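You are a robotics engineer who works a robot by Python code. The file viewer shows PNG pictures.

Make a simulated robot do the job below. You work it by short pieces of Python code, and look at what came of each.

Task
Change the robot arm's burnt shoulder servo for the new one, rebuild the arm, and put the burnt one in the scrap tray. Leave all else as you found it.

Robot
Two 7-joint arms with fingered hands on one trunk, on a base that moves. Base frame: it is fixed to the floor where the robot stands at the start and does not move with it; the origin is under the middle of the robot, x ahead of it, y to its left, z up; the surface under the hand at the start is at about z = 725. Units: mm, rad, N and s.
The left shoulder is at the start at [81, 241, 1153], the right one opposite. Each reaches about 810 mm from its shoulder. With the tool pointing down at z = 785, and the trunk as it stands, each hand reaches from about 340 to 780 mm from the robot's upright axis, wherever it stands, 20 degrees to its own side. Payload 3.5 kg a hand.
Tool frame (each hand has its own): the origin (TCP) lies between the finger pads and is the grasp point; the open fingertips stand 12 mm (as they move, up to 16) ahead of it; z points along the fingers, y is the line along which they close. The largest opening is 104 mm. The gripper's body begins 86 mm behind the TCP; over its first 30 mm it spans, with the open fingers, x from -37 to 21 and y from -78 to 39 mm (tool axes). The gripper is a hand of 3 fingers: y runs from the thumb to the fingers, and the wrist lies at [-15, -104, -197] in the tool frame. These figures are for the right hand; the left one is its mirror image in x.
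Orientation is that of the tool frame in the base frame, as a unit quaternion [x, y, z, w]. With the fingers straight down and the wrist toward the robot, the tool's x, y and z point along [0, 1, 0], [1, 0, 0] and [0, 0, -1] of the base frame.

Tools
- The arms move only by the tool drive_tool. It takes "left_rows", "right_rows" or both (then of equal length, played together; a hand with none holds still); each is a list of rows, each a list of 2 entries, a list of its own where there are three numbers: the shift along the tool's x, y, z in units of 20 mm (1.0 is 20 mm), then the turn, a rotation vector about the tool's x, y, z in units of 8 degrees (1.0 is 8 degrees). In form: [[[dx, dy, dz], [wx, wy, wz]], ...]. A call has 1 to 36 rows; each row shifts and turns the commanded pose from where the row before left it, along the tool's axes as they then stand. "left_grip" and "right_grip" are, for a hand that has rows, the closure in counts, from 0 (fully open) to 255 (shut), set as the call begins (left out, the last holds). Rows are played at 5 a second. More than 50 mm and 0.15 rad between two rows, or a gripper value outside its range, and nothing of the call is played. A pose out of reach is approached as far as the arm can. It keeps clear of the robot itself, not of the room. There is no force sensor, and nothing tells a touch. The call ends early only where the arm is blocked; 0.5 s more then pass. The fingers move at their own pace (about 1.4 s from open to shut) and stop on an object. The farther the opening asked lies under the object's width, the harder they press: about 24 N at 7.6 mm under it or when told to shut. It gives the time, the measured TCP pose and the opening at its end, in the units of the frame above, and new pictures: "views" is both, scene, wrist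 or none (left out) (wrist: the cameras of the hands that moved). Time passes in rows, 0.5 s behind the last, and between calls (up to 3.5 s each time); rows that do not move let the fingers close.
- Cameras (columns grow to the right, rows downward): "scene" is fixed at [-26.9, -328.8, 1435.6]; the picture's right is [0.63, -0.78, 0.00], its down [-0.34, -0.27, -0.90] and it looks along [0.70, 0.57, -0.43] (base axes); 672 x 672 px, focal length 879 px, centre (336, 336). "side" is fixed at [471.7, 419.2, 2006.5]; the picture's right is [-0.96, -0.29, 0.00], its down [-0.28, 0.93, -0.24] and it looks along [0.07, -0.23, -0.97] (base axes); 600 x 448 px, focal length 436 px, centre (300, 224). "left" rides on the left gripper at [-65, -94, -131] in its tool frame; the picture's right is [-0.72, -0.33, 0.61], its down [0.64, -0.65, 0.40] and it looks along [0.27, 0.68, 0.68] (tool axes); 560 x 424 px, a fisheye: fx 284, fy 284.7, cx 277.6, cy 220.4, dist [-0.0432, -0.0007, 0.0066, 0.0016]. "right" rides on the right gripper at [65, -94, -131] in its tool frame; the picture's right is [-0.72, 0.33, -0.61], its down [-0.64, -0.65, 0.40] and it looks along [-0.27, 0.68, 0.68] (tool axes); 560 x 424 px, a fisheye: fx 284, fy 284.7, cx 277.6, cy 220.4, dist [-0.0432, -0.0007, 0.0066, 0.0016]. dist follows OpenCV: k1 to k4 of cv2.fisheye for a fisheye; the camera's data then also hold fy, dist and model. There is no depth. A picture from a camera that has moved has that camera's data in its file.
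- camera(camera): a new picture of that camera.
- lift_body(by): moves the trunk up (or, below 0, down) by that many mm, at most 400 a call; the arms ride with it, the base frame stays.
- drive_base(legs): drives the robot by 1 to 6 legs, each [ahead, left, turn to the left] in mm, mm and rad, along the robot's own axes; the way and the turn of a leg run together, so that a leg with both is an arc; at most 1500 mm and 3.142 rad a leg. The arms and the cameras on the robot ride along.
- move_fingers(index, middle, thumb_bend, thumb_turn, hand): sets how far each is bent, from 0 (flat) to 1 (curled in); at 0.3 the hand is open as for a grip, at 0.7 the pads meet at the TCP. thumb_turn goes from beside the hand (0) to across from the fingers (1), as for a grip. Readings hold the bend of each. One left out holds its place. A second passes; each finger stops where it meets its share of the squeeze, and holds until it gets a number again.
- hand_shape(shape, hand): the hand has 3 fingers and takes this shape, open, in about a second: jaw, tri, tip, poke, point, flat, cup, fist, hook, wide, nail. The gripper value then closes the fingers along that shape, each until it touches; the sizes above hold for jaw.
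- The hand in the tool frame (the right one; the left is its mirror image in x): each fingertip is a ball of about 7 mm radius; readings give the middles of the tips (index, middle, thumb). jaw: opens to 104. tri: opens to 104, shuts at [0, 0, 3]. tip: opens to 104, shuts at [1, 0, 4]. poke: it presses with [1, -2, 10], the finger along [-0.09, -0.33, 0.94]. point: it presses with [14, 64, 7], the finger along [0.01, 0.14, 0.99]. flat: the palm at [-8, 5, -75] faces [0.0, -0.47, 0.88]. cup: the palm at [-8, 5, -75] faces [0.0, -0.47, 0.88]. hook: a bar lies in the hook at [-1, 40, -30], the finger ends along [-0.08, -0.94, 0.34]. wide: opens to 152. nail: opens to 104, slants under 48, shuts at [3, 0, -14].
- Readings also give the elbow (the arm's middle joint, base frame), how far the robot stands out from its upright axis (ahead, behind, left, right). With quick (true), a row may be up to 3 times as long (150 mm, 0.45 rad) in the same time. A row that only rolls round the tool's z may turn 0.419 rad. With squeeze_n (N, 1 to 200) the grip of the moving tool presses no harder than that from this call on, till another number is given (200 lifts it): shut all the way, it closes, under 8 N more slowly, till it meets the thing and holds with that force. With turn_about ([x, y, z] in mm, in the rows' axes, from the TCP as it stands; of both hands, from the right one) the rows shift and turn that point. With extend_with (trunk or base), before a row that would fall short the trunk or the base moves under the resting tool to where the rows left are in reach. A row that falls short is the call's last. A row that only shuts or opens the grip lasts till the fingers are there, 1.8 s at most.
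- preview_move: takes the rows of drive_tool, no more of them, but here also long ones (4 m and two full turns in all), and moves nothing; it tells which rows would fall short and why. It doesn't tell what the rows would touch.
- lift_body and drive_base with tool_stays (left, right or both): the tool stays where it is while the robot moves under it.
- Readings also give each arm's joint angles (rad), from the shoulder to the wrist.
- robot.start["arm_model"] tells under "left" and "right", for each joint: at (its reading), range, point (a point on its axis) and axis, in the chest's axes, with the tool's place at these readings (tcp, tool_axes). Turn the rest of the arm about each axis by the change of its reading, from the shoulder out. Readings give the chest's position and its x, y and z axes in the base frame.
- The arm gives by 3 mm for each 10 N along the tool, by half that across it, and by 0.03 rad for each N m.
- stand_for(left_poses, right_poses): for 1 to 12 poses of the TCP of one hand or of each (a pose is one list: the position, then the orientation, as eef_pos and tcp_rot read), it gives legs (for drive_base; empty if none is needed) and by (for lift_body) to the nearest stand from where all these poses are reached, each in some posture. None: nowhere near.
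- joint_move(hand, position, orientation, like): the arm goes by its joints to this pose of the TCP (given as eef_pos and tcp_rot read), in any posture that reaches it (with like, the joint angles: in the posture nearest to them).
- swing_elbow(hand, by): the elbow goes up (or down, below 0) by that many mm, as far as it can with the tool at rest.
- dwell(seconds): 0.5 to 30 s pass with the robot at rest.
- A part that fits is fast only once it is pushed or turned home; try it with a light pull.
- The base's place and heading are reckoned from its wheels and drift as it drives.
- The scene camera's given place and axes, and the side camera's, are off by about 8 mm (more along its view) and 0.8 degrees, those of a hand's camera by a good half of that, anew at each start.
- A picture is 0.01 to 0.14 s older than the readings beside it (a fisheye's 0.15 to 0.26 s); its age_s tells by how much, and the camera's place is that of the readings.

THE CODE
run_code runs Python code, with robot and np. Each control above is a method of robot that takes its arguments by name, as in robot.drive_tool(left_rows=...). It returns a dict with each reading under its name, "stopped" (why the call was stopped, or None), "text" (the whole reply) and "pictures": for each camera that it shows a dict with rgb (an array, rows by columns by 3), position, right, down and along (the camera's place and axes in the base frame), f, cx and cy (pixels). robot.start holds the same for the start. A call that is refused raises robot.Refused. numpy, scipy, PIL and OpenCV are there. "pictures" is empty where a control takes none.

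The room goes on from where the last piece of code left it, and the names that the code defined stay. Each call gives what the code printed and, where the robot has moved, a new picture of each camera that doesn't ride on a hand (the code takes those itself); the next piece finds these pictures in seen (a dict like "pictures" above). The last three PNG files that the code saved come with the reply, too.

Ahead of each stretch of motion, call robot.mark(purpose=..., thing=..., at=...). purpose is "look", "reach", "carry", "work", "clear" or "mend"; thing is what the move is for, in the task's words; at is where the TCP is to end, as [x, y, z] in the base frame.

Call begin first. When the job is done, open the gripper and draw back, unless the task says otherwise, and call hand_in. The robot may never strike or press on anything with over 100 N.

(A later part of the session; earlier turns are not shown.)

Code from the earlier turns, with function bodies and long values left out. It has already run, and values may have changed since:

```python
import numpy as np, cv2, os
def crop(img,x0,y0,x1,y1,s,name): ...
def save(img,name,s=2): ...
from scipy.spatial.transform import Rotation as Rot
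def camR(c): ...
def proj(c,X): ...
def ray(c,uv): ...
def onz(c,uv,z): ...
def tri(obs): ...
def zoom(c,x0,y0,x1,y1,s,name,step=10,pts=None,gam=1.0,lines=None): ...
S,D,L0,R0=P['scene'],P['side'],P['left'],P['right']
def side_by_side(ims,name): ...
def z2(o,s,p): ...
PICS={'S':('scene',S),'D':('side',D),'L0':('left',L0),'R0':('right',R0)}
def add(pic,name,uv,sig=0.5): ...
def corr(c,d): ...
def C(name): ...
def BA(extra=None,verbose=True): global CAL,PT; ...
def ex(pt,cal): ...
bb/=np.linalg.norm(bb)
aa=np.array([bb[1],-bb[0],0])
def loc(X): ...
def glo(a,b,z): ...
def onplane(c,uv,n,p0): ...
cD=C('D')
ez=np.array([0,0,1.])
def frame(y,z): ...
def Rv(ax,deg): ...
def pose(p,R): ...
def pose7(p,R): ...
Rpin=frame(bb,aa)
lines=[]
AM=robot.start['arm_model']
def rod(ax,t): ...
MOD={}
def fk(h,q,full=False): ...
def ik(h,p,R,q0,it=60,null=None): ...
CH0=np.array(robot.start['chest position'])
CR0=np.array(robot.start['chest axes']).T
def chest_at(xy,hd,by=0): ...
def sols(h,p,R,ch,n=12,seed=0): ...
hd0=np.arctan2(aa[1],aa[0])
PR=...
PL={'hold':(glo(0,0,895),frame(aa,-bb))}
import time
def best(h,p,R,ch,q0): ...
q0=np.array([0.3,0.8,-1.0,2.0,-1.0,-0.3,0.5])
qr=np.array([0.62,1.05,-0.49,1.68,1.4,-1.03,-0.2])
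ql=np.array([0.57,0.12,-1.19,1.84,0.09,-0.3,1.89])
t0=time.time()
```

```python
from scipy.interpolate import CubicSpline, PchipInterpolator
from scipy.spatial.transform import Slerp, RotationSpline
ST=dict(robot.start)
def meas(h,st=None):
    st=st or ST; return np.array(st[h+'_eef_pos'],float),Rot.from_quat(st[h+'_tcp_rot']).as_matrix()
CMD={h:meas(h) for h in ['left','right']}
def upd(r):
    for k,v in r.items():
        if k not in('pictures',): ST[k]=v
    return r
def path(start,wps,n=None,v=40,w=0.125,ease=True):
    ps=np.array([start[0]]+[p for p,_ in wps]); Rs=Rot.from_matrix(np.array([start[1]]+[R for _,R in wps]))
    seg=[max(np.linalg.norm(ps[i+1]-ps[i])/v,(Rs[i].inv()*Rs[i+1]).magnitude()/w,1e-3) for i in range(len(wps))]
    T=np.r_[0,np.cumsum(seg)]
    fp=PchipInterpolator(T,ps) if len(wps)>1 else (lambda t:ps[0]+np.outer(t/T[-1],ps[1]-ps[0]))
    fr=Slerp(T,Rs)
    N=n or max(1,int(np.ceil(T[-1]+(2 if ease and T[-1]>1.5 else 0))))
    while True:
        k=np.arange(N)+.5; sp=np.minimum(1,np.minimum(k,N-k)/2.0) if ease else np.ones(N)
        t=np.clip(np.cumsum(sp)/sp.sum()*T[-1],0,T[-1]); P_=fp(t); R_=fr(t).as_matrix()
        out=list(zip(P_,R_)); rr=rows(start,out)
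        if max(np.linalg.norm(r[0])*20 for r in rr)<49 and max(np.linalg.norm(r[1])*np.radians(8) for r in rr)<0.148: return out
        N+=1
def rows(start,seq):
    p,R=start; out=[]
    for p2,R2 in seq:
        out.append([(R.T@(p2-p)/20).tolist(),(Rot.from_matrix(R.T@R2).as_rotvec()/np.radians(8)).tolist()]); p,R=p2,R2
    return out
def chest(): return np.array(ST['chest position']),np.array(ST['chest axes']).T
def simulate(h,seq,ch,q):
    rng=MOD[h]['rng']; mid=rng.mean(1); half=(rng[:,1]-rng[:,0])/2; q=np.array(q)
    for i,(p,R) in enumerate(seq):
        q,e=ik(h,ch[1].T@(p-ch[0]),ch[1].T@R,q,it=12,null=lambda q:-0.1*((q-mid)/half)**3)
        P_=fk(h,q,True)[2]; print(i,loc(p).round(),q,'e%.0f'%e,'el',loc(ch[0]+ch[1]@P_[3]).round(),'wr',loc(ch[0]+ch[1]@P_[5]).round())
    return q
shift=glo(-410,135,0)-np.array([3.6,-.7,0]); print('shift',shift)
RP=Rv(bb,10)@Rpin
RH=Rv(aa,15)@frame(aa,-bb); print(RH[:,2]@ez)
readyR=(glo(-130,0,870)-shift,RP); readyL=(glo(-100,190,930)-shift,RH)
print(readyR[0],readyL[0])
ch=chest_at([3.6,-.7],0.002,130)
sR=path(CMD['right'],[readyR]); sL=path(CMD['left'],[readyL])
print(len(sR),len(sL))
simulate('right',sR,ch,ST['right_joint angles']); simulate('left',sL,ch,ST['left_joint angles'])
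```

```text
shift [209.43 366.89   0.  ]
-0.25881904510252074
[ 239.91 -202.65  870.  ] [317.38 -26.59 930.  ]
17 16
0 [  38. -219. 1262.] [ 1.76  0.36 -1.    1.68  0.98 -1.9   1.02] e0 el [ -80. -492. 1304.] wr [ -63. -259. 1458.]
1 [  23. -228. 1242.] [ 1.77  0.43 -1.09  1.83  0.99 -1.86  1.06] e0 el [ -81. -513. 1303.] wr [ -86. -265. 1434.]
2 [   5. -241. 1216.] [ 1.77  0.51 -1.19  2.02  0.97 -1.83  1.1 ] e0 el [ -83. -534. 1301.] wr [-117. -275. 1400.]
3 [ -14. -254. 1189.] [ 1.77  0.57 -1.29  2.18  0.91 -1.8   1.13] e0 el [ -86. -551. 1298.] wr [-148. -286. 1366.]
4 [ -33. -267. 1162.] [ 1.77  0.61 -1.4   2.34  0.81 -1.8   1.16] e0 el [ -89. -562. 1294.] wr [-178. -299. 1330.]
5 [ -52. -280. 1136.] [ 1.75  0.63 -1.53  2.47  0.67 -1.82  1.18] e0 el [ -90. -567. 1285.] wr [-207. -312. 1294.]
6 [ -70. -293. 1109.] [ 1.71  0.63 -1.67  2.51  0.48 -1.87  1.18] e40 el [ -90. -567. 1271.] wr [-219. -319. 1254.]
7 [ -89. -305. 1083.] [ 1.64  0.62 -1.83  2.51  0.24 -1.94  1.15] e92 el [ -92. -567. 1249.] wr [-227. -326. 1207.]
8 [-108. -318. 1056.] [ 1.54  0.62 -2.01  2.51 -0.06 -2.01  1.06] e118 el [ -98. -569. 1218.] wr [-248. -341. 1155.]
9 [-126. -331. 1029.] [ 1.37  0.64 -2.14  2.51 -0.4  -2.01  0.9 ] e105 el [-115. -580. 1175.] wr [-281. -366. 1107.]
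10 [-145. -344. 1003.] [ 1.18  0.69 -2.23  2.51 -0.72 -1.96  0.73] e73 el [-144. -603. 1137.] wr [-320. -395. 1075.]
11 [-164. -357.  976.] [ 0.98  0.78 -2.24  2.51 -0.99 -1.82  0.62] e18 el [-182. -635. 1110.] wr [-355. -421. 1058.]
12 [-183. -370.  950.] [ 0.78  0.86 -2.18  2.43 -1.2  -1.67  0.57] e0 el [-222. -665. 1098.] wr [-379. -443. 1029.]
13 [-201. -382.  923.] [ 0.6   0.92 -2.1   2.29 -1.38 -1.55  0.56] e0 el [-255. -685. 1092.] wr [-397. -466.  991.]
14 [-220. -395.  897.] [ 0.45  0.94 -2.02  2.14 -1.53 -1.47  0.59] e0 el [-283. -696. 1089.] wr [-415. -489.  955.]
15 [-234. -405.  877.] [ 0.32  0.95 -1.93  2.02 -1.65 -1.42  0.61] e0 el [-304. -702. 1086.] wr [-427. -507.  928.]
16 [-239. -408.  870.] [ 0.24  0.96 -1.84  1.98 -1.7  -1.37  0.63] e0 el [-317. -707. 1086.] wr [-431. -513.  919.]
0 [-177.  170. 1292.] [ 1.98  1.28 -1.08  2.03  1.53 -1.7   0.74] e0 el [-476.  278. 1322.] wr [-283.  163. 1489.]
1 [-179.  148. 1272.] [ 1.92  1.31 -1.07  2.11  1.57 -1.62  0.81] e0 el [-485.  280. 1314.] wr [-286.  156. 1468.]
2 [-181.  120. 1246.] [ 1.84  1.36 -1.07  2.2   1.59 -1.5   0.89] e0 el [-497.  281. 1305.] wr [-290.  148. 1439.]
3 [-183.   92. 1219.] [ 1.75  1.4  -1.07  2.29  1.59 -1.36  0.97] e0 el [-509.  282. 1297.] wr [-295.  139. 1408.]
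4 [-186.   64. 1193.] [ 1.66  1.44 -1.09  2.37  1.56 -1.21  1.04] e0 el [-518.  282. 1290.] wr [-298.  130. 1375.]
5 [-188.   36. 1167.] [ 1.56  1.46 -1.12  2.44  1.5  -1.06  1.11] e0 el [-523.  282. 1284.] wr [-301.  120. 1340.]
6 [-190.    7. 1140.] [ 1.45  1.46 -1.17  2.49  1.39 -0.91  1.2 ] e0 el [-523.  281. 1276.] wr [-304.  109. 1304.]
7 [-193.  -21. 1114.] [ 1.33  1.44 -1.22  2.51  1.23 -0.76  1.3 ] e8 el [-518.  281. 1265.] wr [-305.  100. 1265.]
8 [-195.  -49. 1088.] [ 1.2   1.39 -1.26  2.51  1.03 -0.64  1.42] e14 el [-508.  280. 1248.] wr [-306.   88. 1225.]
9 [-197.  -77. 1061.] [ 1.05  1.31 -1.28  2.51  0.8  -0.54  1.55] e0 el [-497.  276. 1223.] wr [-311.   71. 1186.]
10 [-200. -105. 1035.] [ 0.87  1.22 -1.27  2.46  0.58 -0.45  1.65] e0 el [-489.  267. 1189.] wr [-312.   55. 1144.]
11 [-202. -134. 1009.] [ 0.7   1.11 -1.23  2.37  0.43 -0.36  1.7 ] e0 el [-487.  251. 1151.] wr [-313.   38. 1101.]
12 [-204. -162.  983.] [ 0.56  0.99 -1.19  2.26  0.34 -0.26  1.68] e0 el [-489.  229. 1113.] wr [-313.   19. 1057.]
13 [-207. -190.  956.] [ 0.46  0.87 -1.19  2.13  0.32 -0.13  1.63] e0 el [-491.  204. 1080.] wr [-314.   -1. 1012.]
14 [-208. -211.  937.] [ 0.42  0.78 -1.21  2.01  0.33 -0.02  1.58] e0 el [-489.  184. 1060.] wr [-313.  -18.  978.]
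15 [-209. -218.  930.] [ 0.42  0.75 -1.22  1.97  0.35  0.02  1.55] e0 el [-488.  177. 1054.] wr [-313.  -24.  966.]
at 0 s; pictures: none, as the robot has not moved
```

```python
robot.mark(purpose="reach",thing="upper shoulder pin",at=list(map(float,glo(-30,0,851))))
r=upd(robot.lift_body(by=130,tool_stays='both')); print(r['text'])
def jpath(h,q0,q1,ch,m=6):
    out=[]
    for t in np.linspace(0,1,m+1)[1:]:
        p,R=fk(h,np.array(q0)*(1-t)+np.array(q1)*t); out.append((ch[0]+ch[1]@p,ch[1]@R))
    return out
ch=chest()
for o in sols('right',*readyR,ch,20): print(o[0],'m%.2f'%o[1],loc(o[2]+shift).round())
print('fk check',[ch[0]+ch[1]@fk(h,ST[h+'_joint angles'])[0]-meas(h)[0] for h in ['left','right']])
```

```text
t: 2.5
left_eef_pos: [449.5, 347.2, 1295.8]
left_tcp_rot: [0.707, 0.707, -0.001, -0.001]
left_gripper_width: 103.8
left_shape: jaw
left_bend: [0.3, 0.3, 0.3, 0.97]
left_fingertips: [[-6.1, 58.5, 3.3], [10.9, 59.1, 3.9], [-0.3, -58.7, 1.7]]
left_joint angles: [1.927, 1.192, -1.157, 1.894, 1.47, -1.682, 0.668]
left_elbow: [173.2, 510.4, 1331.2]
right_eef_pos: [560.1, -88.2, 1268.5]
right_tcp_rot: [0.707, 0.707, 0.0, 0.0]
right_gripper_width: 103.5
right_shape: jaw
right_bend: [0.3, 0.3, 0.3, 0.97]
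right_fingertips: [[5.7, 58.0, 2.8], [-11.7, 59.4, 3.8], [0.1, -58.2, 1.6]]
right_joint angles: [1.672, 0.288, -0.965, 1.468, 0.916, -1.845, 0.902]
right_elbow: [340.9, -300.8, 1304.3]
trunk travel left (down, up): [-380.0, 374.0]
robot x, y, heading: [3.6, -0.7, 0.002]
stands out: [637.0, 240.0, 581.0, 378.0]
chest position: [26.8, 1.2, 1281.9]
chest axes: [[0.9972, 0.0, -0.0745], [0.0, 1.0, 0.0], [0.0745, 0.0, 0.9972]]
[-0.19  0.97 -1.31  2.   -1.79 -1.06  0.68] m0.51 [-290. -322. 1093.]
[-0.88  0.4  -0.25  2.    0.17  0.45 -1.59] m0.27 [-485. -247. 1096.]
[-0.9   0.33 -0.19  2.   -0.04  0.44 -1.41] m0.25 [-498. -231. 1096.]
[-0.92  0.21 -0.1   2.   -0.38  0.47 -1.11] m0.23 [-517. -201. 1095.]
[ 2.81  2.2   2.01  2.   -1.85 -0.98  0.7 ] m0.15 [-313. -323. 1094.]
fk check [array([-0.21,  0.25, -0.08]), array([ 0.63,  0.65, -2.24])]
at 3 s; pictures: scene, side
```

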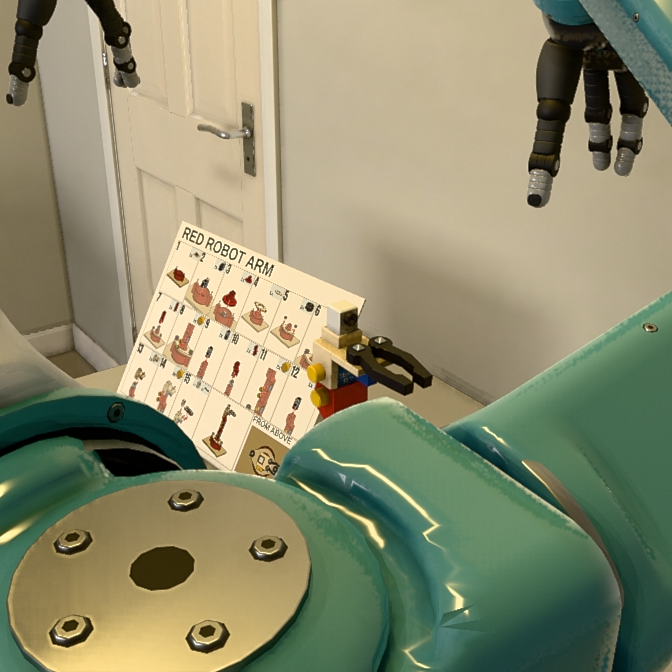

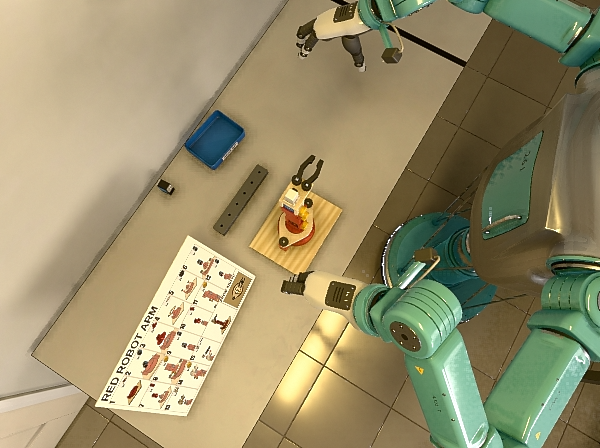

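```python
def chest_at(xy,hd,by=0):
    Rz=rod([0,0,1],hd); return np.r_[xy,0]+Rz@np.array([58-0.268*by,0,1155.9+0.97*by]),Rz@rod([0,1,0],np.radians(9.84-0.0428*by))
PL={'hold':(glo(0,-5,897),RH)}
for ar,br,hd in [(-410,135,15),(-400,135,15),(-400,110,15),(-410,135,20)]:
    for by in [-150,-80,130]:
        ch=chest_at(glo(ar,br,0)[:2],hd0+np.radians(hd),by)
        print(ar,br,hd,by,loc(ch[0]+ch[1]@[20,-240.5,0]).round(),' '.join('%s %.2f'%(k,best('right',*PR[k],ch,qr if k=='rack' else q0)[1]) for k in PR),'hold %.2f'%best('left',*PL['hold'],ch,ql)[1])
ch=chest()
CMD={h:meas(h) for h in ['left','right']}
readyR=(glo(-135,0,865)-shift,RP)
qt=sols('right',*readyR,ch,20)[0][0]; print(qt)
wps=jpath('right',ST['right_joint angles'],qt,ch,6); wps[-1]=readyR
sR=path(CMD['right'],wps)
simulate('right',sR,ch,ST['right_joint angles'])
print(robot.preview_move(right_rows=rows(CMD['right'],sR))['text'])
```

```text
-410 135 15 -150 [-234.  -67. 1005.] pin -1.00 pinout -1.00 rack 0.53 sock -1.00 new 1.05 tray 1.15 sockup -1.00 hold 0.31
-410 135 15 -80 [-252.  -72. 1074.] pin -1.00 pinout -1.00 rack 0.66 sock -1.00 new 0.56 tray 1.06 sockup -1.00 hold 0.37
-410 135 15 130 [-306.  -86. 1281.] pin 0.78 pinout 0.74 rack 1.02 sock 0.37 new -1.00 tray -1.00 sockup 0.22 hold 0.40
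-400 135 15 -150 [-224.  -67. 1005.] pin -1.00 pinout -1.00 rack 0.48 sock -1.00 new 1.06 tray 1.15 sockup -1.00 hold 0.31
-400 135 15 -80 [-242.  -72. 1074.] pin -1.00 pinout -1.00 rack 0.61 sock -1.00 new 0.42 tray 1.13 sockup -1.00 hold 0.37
-400 135 15 130 [-296.  -86. 1281.] pin 0.77 pinout 0.74 rack 1.06 sock 0.35 new -1.00 tray -1.00 sockup 0.19 hold 0.42
-400 110 15 -150 [-224.  -92. 1005.] pin -1.00 pinout -1.00 rack 0.46 sock -1.00 new 1.01 tray 1.05 sockup -1.00 hold 0.31
-400 110 15 -80 [-242.  -97. 1074.] pin -1.00 pinout -1.00 rack 0.59 sock -1.00 new 0.37 tray 1.08 sockup -1.00 hold 0.44
-400 110 15 130 [-296. -111. 1281.] pin 0.77 pinout 0.74 rack 1.04 sock 0.35 new -1.00 tray -1.00 sockup 0.19 hold 0.50
-410 135 20 -150 [-217.  -51. 1005.] pin -1.00 pinout -1.00 rack 0.47 sock -1.00 new 1.21 tray 1.05 sockup -1.00 hold 0.25
-410 135 20 -80 [-235.  -57. 1074.] pin -1.00 pinout -1.00 rack 0.59 sock -1.00 new 0.39 tray 1.15 sockup -1.00 hold 0.31
-410 135 20 130 [-287.  -76. 1281.] pin 0.76 pinout 0.74 rack 1.13 sock 0.34 new -1.00 tray -1.00 sockup 0.18 hold 0.33
[-0.19  0.96 -1.32  1.98 -1.8  -1.08  0.69]
0 [  48. -219. 1261.] [ 1.69  0.32 -1.03  1.47  0.94 -1.8   0.92] e0 el [-115. -487. 1310.] wr [ -52. -257. 1457.]
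1 [  66. -229. 1238.] [ 1.69  0.36 -1.11  1.48  0.92 -1.74  0.94] e0 el [-114. -497. 1305.] wr [ -42. -259. 1432.]
2 [  87. -244. 1207.] [ 1.66  0.4  -1.2   1.49  0.86 -1.68  0.96] e0 el [-114. -508. 1295.] wr [ -30. -262. 1397.]
3 [ 104. -261. 1176.] [ 1.62  0.43 -1.27  1.51  0.79 -1.63  1.  ] e0 el [-114. -518. 1282.] wr [ -22. -266. 1361.]
4 [ 114. -280. 1145.] [ 1.58  0.47 -1.33  1.55  0.7  -1.6   1.04] e0 el [-116. -530. 1269.] wr [ -20. -273. 1324.]
5 [ 120. -302. 1113.] [ 1.53  0.51 -1.4   1.6   0.6  -1.58  1.07] e0 el [-119. -542. 1254.] wr [ -24. -281. 1283.]
6 [ 125. -325. 1080.] [ 1.47  0.55 -1.46  1.63  0.48 -1.56  1.1 ] e0 el [-123. -554. 1237.] wr [ -28. -291. 1240.]
7 [ 129. -348. 1048.] [ 1.41  0.58 -1.51  1.64  0.35 -1.55  1.12] e0 el [-128. -563. 1218.] wr [ -32. -301. 1196.]
8 [ 130. -367. 1018.] [ 1.33  0.6  -1.56  1.65  0.2  -1.53  1.12] e0 el [-135. -570. 1199.] wr [ -40. -311. 1153.]
9 [ 120. -390.  989.] [ 1.25  0.64 -1.6   1.68  0.04 -1.53  1.12] e0 el [-146. -584. 1180.] wr [ -59. -328. 1108.]
10 [ 104. -408.  963.] [ 1.15  0.67 -1.63  1.72 -0.13 -1.55  1.11] e0 el [-159. -596. 1159.] wr [ -84. -343. 1066.]
11 [  85. -416.  942.] [ 1.06  0.69 -1.65  1.74 -0.29 -1.56  1.08] e0 el [-173. -604. 1139.] wr [-111. -354. 1030.]
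12 [  63. -423.  924.] [ 0.96  0.72 -1.66  1.77 -0.45 -1.55  1.03] e0 el [-189. -616. 1122.] wr [-141. -369. 1000.]
13 [  38. -430.  908.] [ 0.85  0.75 -1.66  1.79 -0.61 -1.54  0.98] e0 el [-208. -629. 1107.] wr [-172. -386.  973.]
14 [  11. -436.  895.] [ 0.74  0.79 -1.65  1.82 -0.77 -1.52  0.94] e0 el [-229. -643. 1096.] wr [-203. -405.  951.]
15 [ -19. -437.  883.] [ 0.63  0.82 -1.64  1.84 -0.92 -1.48  0.9 ] e0 el [-251. -657. 1088.] wr [-237. -424.  933.]
16 [ -54. -433.  873.] [ 0.52  0.84 -1.64  1.86 -1.07 -1.44  0.85] e0 el [-272. -668. 1080.] wr [-272. -439.  919.]
17 [ -89. -428.  867.] [ 0.42  0.87 -1.63  1.89 -1.21 -1.4   0.79] e0 el [-293. -679. 1076.] wr [-307. -453.  911.]
18 [-126. -425.  866.] [ 0.32  0.9  -1.62  1.92 -1.34 -1.36  0.76] e0 el [-312. -692. 1077.] wr [-340. -470.  910.]
19 [-163. -420.  866.] [ 0.23  0.94 -1.62  1.95 -1.47 -1.31  0.73] e0 el [-330. -704. 1081.] wr [-373. -486.  910.]
20 [-203. -415.  865.] [ 0.14  0.96 -1.62  1.97 -1.59 -1.27  0.69] e0 el [-346. -713. 1084.] wr [-404. -500.  912.]
21 [-234. -410.  865.] [ 0.07  0.97 -1.62  1.98 -1.68 -1.23  0.67] e0 el [-359. -719. 1087.] wr [-428. -510.  913.]
22 [-244. -408.  865.] [ 0.02  0.97 -1.58  1.98 -1.72 -1.2   0.66] e0 el [-367. -721. 1088.] wr [-436. -513.  914.]
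every row is in reach
right fingertips at the last pose, as now bent (base frame): [[252.0, -146.0, 859.0], [256.0, -146.0, 876.0], [222.0, -259.0, 865.0]]
at 3 s; pictures: scene, side
```

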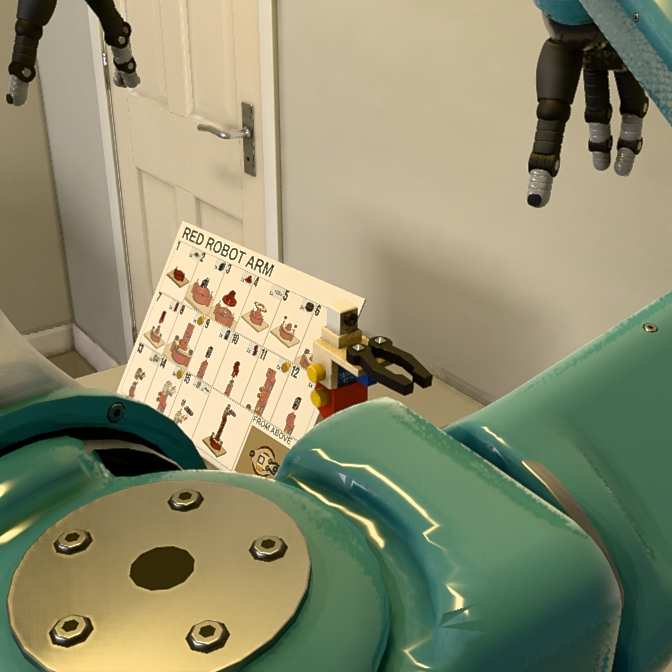

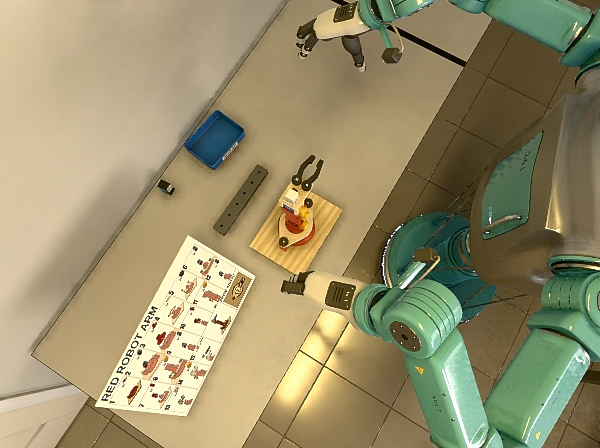

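```python
def sl(R1,R2,t): return Slerp([0,1],Rot.from_matrix(np.array([R1,R2])))(t).as_matrix()
def cnt(w): return int(round(255*(1-w/104.)))
def status(hs=('left','right')):
    for h in hs:
        p,R=meas(h); print(h,'loc',loc(p).round(2),'err(loc)',(loc(p)-loc(CMD[h][0])).round(2),'rot err deg',np.degrees(Rot.from_matrix(R@CMD[h][1].T).as_rotvec()).round(2),'w',ST[h+'_gripper_width'],'tips',ST[h+'_fingertips'],'q',ST[h+'_joint angles'],'el',loc(ST[h+'_elbow']).round())
def play(left=None,right=None,lg=None,rg=None,views='none',**kw):
    n=max(len(left or []),len(right or [])); assert n<=36,n
    a={}
    for h,s,g in (('left',left,lg),('right',right,rg)):
        if s:
            s=list(s)+[s[-1]]*(n-len(s)); a[h+'_rows']=rows(CMD[h],s)
            if g is not None: a[h+'_grip']=g
    r=upd(robot.drive_tool(views=views,**a,**kw))
    for h,s in (('left',left),('right',right)):
        if s: CMD[h]=s[-1]
    print('t',r['t'],'stopped',r['stopped'])
    if r['stopped']: print(r['text'])
    status([h for h,s in (('left',left),('right',right)) if s]); return r
R0_=CMD['right'][1]
shift=glo(-405,125,0)-np.array([3.6,-.7,0]); print(shift)
readyR=(glo(-135,0,865)-shift,RP)
wps=[(glo(45,-290,1110),sl(R0_,RP,0.35)),(glo(-40,-370,950),sl(R0_,RP,0.7)),readyR]
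sR=path(CMD['right'],wps)
simulate('right',sR,ch,ST['right_joint angles'])
pv=robot.preview_move(right_rows=rows(CMD['right'],sR))['text']; print(pv)
if pv.startswith('every row is in reach'):
    r=play(right=sR,rg=cnt(32))
    if not r['stopped']:
        r=upd(robot.drive_base(legs=[[float(shift[0]),float(shift[1]),0.0]])); print(r['text'])
```

```text
[211.72 355.94   0.  ]
0 [  42. -220. 1261.] [ 1.69  0.33 -1.03  1.51  0.95 -1.8   0.91] e0 el [-115. -490. 1308.] wr [ -58. -260. 1457.]
1 [  45. -231. 1238.] [ 1.67  0.4  -1.11  1.61  0.94 -1.74  0.9 ] e0 el [-115. -512. 1301.] wr [ -65. -268. 1429.]
2 [  47. -246. 1207.] [ 1.64  0.49 -1.19  1.75  0.89 -1.66  0.88] e0 el [-117. -537. 1289.] wr [ -76. -280. 1391.]
3 [  47. -260. 1176.] [ 1.6   0.57 -1.27  1.86  0.81 -1.58  0.86] e0 el [-121. -559. 1276.] wr [ -87. -292. 1353.]
4 [  47. -274. 1146.] [ 1.55  0.64 -1.34  1.97  0.69 -1.51  0.83] e0 el [-127. -580. 1261.] wr [ -99. -306. 1312.]
5 [  45. -288. 1115.] [ 1.48  0.71 -1.41  2.05  0.55 -1.45  0.81] e0 el [-135. -598. 1245.] wr [-111. -321. 1272.]
6 [  41. -303. 1083.] [ 1.4   0.77 -1.47  2.12  0.37 -1.38  0.78] e0 el [-146. -617. 1226.] wr [-125. -338. 1229.]
7 [  29. -321. 1048.] [ 1.29  0.84 -1.53  2.19  0.17 -1.33  0.75] e0 el [-162. -638. 1204.] wr [-145. -360. 1183.]
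8 [  12. -339. 1014.] [ 1.16  0.91 -1.58  2.24 -0.07 -1.27  0.73] e0 el [-183. -659. 1183.] wr [-169. -383. 1137.]
9 [  -9. -356.  983.] [ 1.01  0.97 -1.61  2.26 -0.32 -1.21  0.72] e0 el [-206. -677. 1164.] wr [-196. -406. 1094.]
10 [ -32. -368.  957.] [ 0.86  1.   -1.63  2.25 -0.56 -1.17  0.71] e0 el [-229. -690. 1147.] wr [-224. -426. 1056.]
11 [ -58. -375.  936.] [ 0.72  1.02 -1.63  2.23 -0.77 -1.15  0.7 ] e0 el [-249. -698. 1133.] wr [-253. -440. 1026.]
12 [ -88. -382.  917.] [ 0.58  1.02 -1.63  2.2  -0.97 -1.14  0.7 ] e0 el [-271. -705. 1121.] wr [-284. -454.  998.]
13 [-123. -388.  900.] [ 0.44  1.02 -1.63  2.16 -1.17 -1.14  0.69] e0 el [-293. -711. 1109.] wr [-319. -468.  972.]
14 [-161. -394.  885.] [ 0.31  1.01 -1.63  2.11 -1.36 -1.16  0.69] e0 el [-316. -714. 1099.] wr [-357. -481.  949.]
15 [-203. -397.  873.] [ 0.18  0.98 -1.63  2.05 -1.53 -1.19  0.66] e0 el [-339. -715. 1090.] wr [-397. -493.  930.]
16 [-237. -398.  867.] [ 0.08  0.95 -1.63  2.   -1.66 -1.22  0.64] e0 el [-359. -715. 1083.] wr [-430. -500.  918.]
17 [-249. -398.  865.] [ 0.02  0.94 -1.59  1.98 -1.71 -1.21  0.63] e0 el [-369. -716. 1081.] wr [-441. -503.  914.]
every row is in reach
right fingertips at the last pose, as now bent (base frame): [[250.0, -135.0, 859.0], [254.0, -135.0, 876.0], [220.0, -248.0, 865.0]]
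t 6.6 stopped None
right loc [-249.34 -397.73  864.1 ] err(loc) [-0.41  0.44 -0.9 ] rot err deg [-0.08 -0.18  0.19] w 31.0 tips [[5.5, 22.9, 4.4], [-10.7, 22.9, 4.0], [-0.6, -24.5, 3.2]] q [0.4, 0.869, -2.07, 1.957, -1.548, -1.464, 0.618] el [-308. -691. 1075.]
t: 9.7
left_eef_pos: [664.9, 699.8, 1298.1]
left_tcp_rot: [0.707, 0.708, 0.0, 0.0]
left_gripper_width: 103.8
left_shape: jaw
left_bend: [0.3, 0.3, 0.3, 0.97]
left_fingertips: [[-6.1, 58.5, 3.3], [10.9, 59.1, 3.9], [-0.3, -58.7, 1.7]]
left_joint angles: [1.922, 1.196, -1.159, 1.897, 1.468, -1.677, 0.67]
left_elbow: [388.3, 866.3, 1330.5]
right_eef_pos: [449.7, 162.6, 863.9]
right_tcp_rot: [0.098, 0.759, -0.082, 0.638]
right_gripper_width: 31.0
right_shape: jaw
right_bend: [0.58, 0.58, 0.58, 1.0]
right_fingertips: [[5.5, 22.9, 4.4], [-10.7, 22.9, 4.0], [-0.6, -24.5, 3.2]]
right_joint angles: [0.4, 0.869, -2.07, 1.957, -1.548, -1.464, 0.62]
right_elbow: [315.5, -101.0, 1076.1]
trunk travel left (down, up): [-380.0, 374.0]
robot x, y, heading: [214.5, 359.6, 0.007]
stands out: [525.0, 240.0, 581.0, 528.0]
chest position: [241.4, 353.0, 1285.5]
chest axes: [[0.9974, 0.0011, -0.0725], [-0.001, 1.0, 0.0003], [0.0725, -0.0003, 0.9974]]
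at 10 s; pictures: scene, side
```

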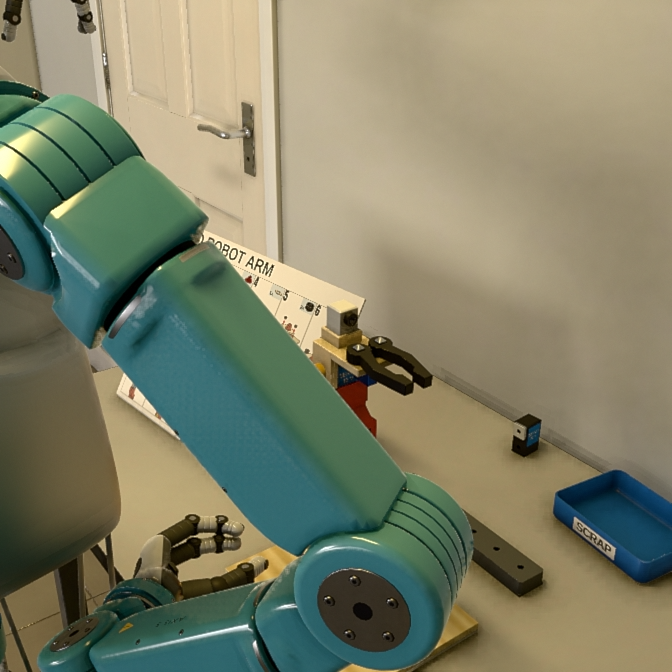

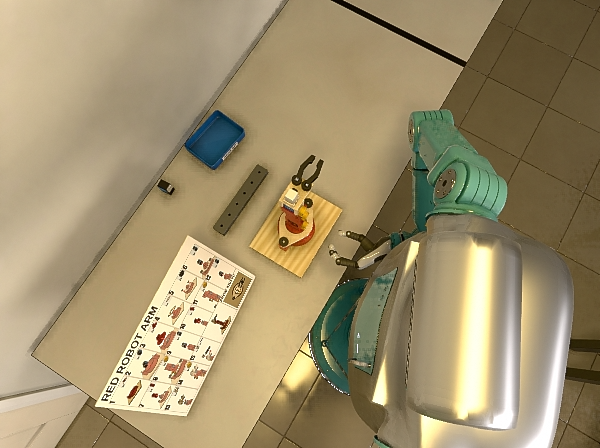

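```python
def snap(cam,name):
    r=robot.camera(camera=cam); c=r['pictures'][cam]
    c=dict(c); 
    if cam in('left','right'):
        c['tool']=meas(cam,r) if cam+'_eef_pos' in r else meas(cam); c['tips']=r.get(cam+'_fingertips',ST[cam+'_fingertips'])
    PICS[name]=(cam,c); return c
c=snap('right','R1'); zoom(c,0,0,560,424,2.4,'a.png',step=20)
c=snap('left','L1'); zoom(c,0,0,560,424,2.4,'b.png',step=20)
c=snap('scene','S1'); zoom(c,120,490,300,630,6,'c.png',gam=0.7)
print(robot.camera(camera='right').keys())
CMD={h:meas(h) for h in ['left','right']}
```

```text
dict_keys(['stopped', 'text', 'taken', 'pictures'])
at 10 s; pictures: a.png, b.png, c.png
```

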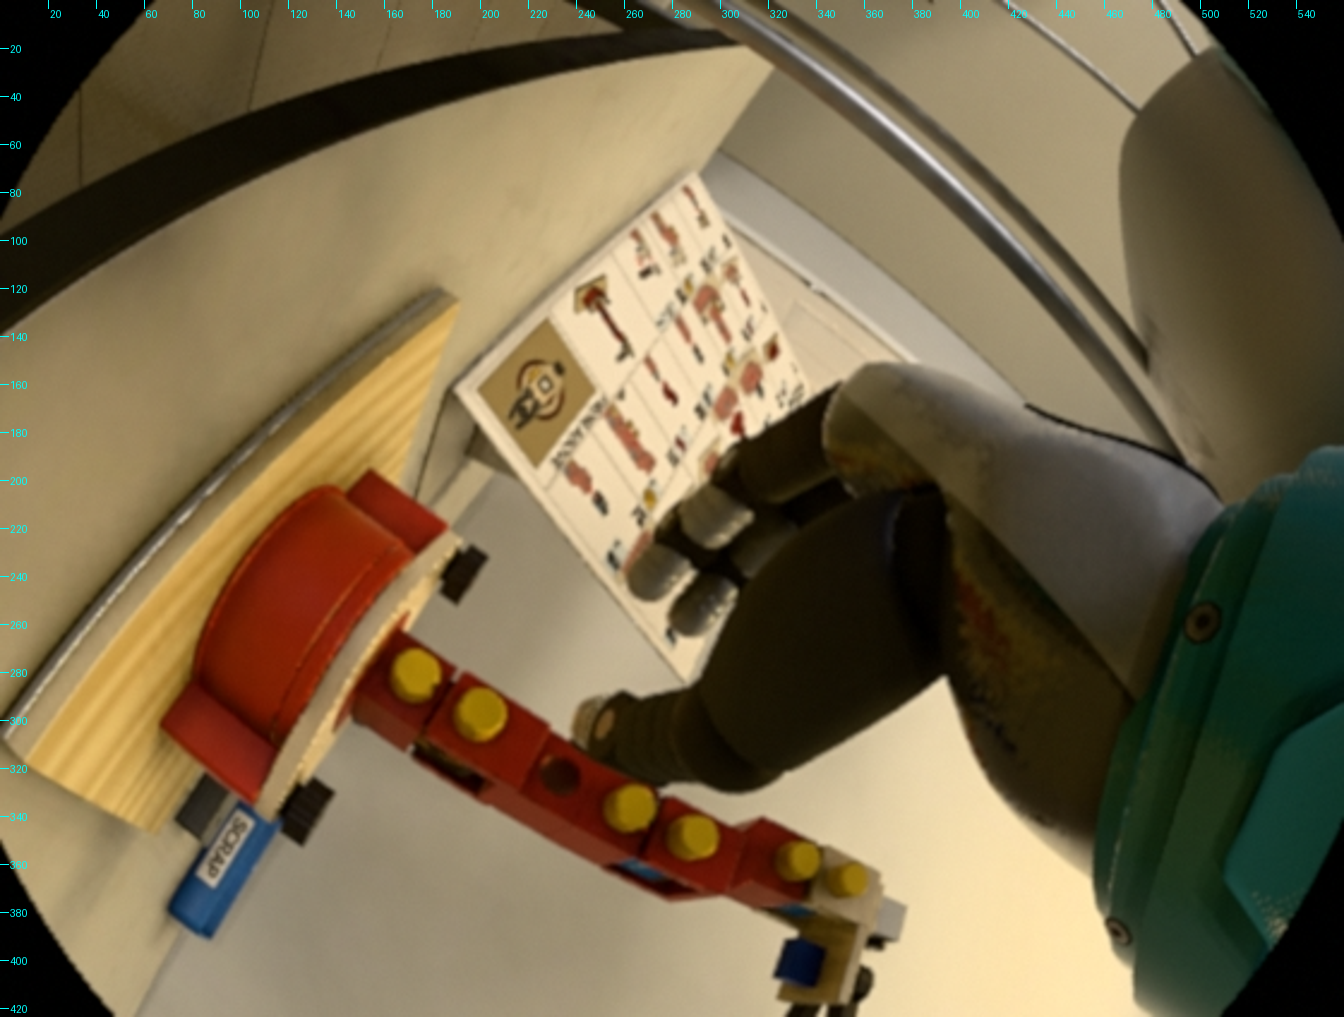

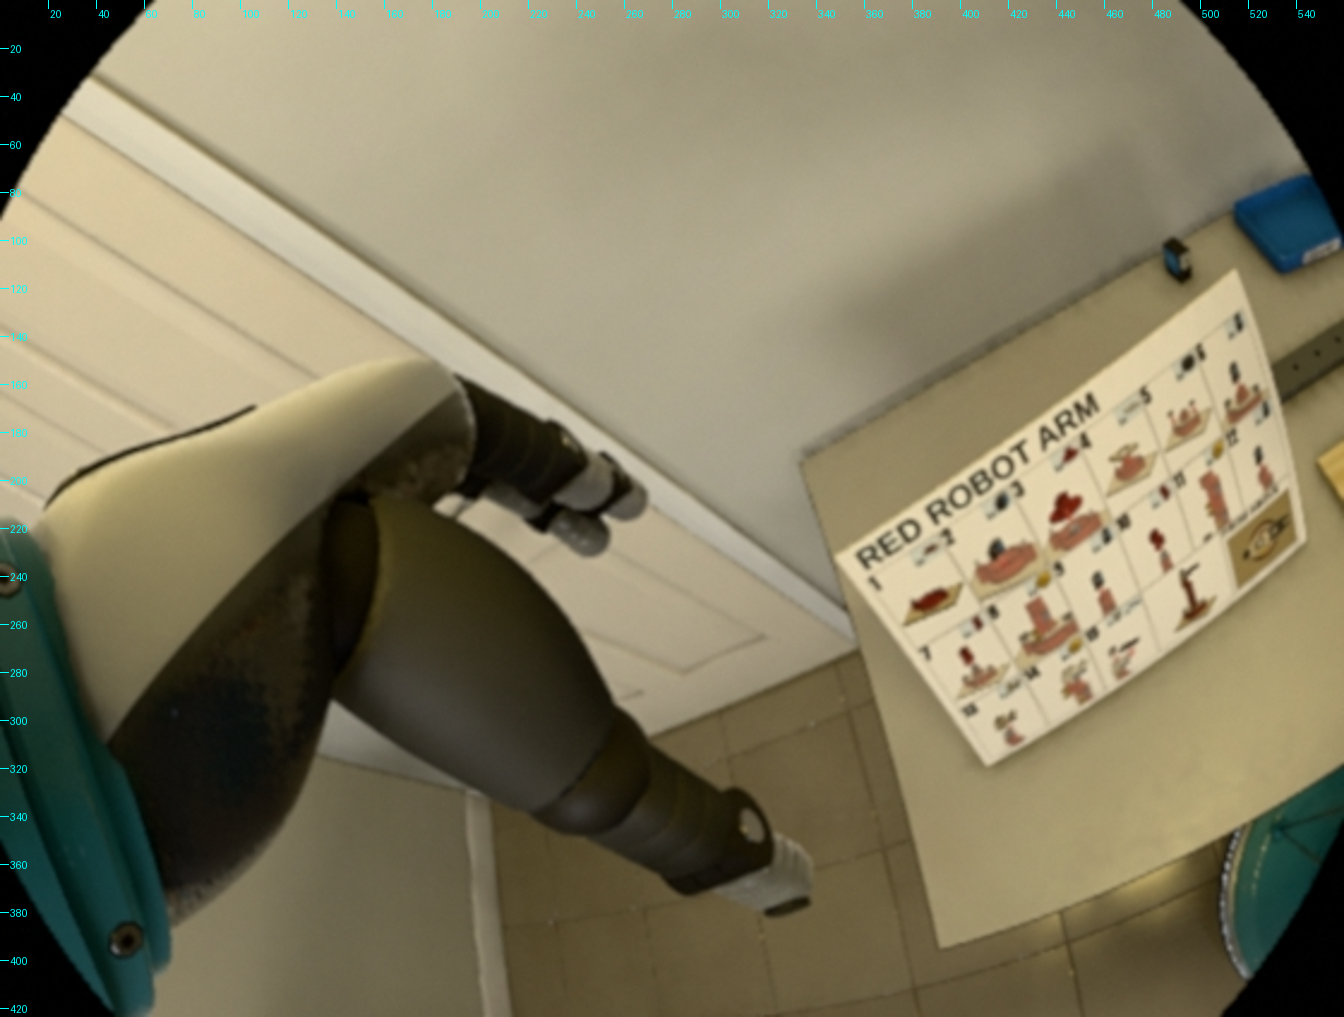

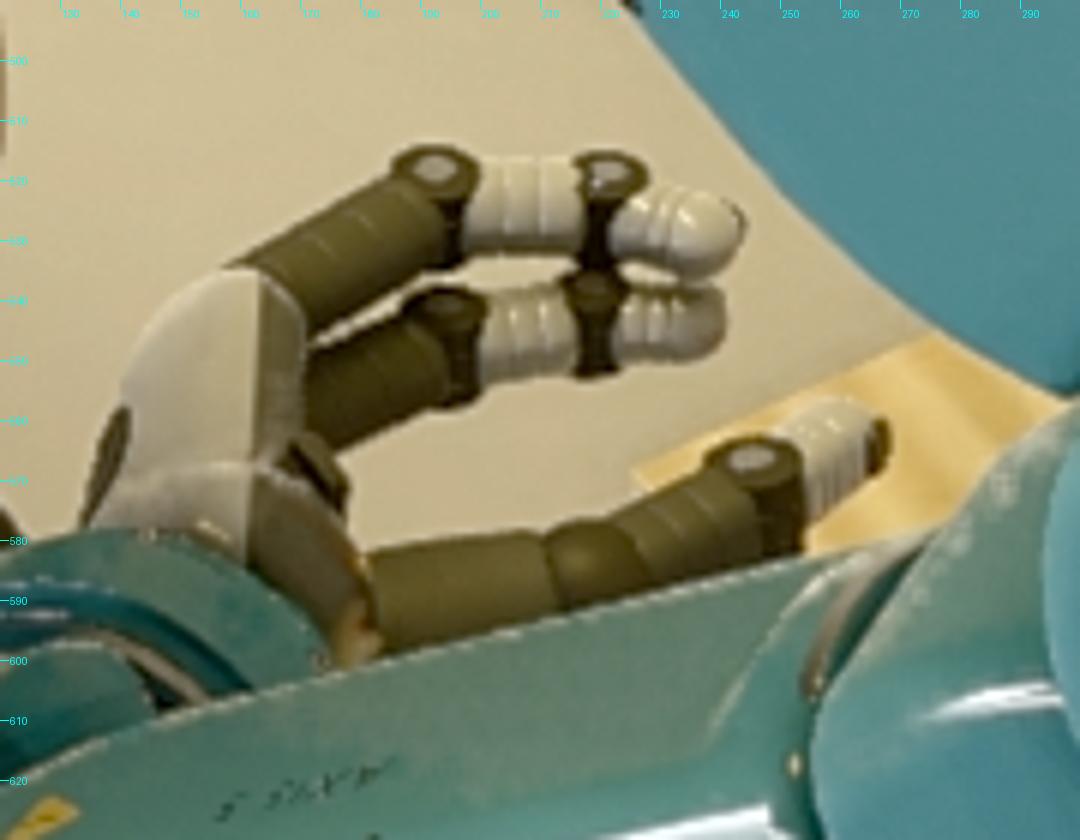

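```python
zoom(PICS['R1'][1],130,240,300,370,7,'a.png',gam=0.7,pts=proj(C('R1'),[glo(-35.7,0,851.4),glo(-30.9,0,820.7),glo(-31.8,0,919.6),glo(-36.5,0,948.5)]))
zoom(PICS['R1'][1],0,60,330,360,3.8,'b.png',step=20,gam=0.8,pts=proj(C('R1'),list(PT.values())))
zoom(PICS['L1'][1],325,80,560,400,4,'c.png',step=20,pts=proj(C('L1'),list(PT.values())))
```

```text
at 10 s; pictures: a.png, b.png, c.png
```

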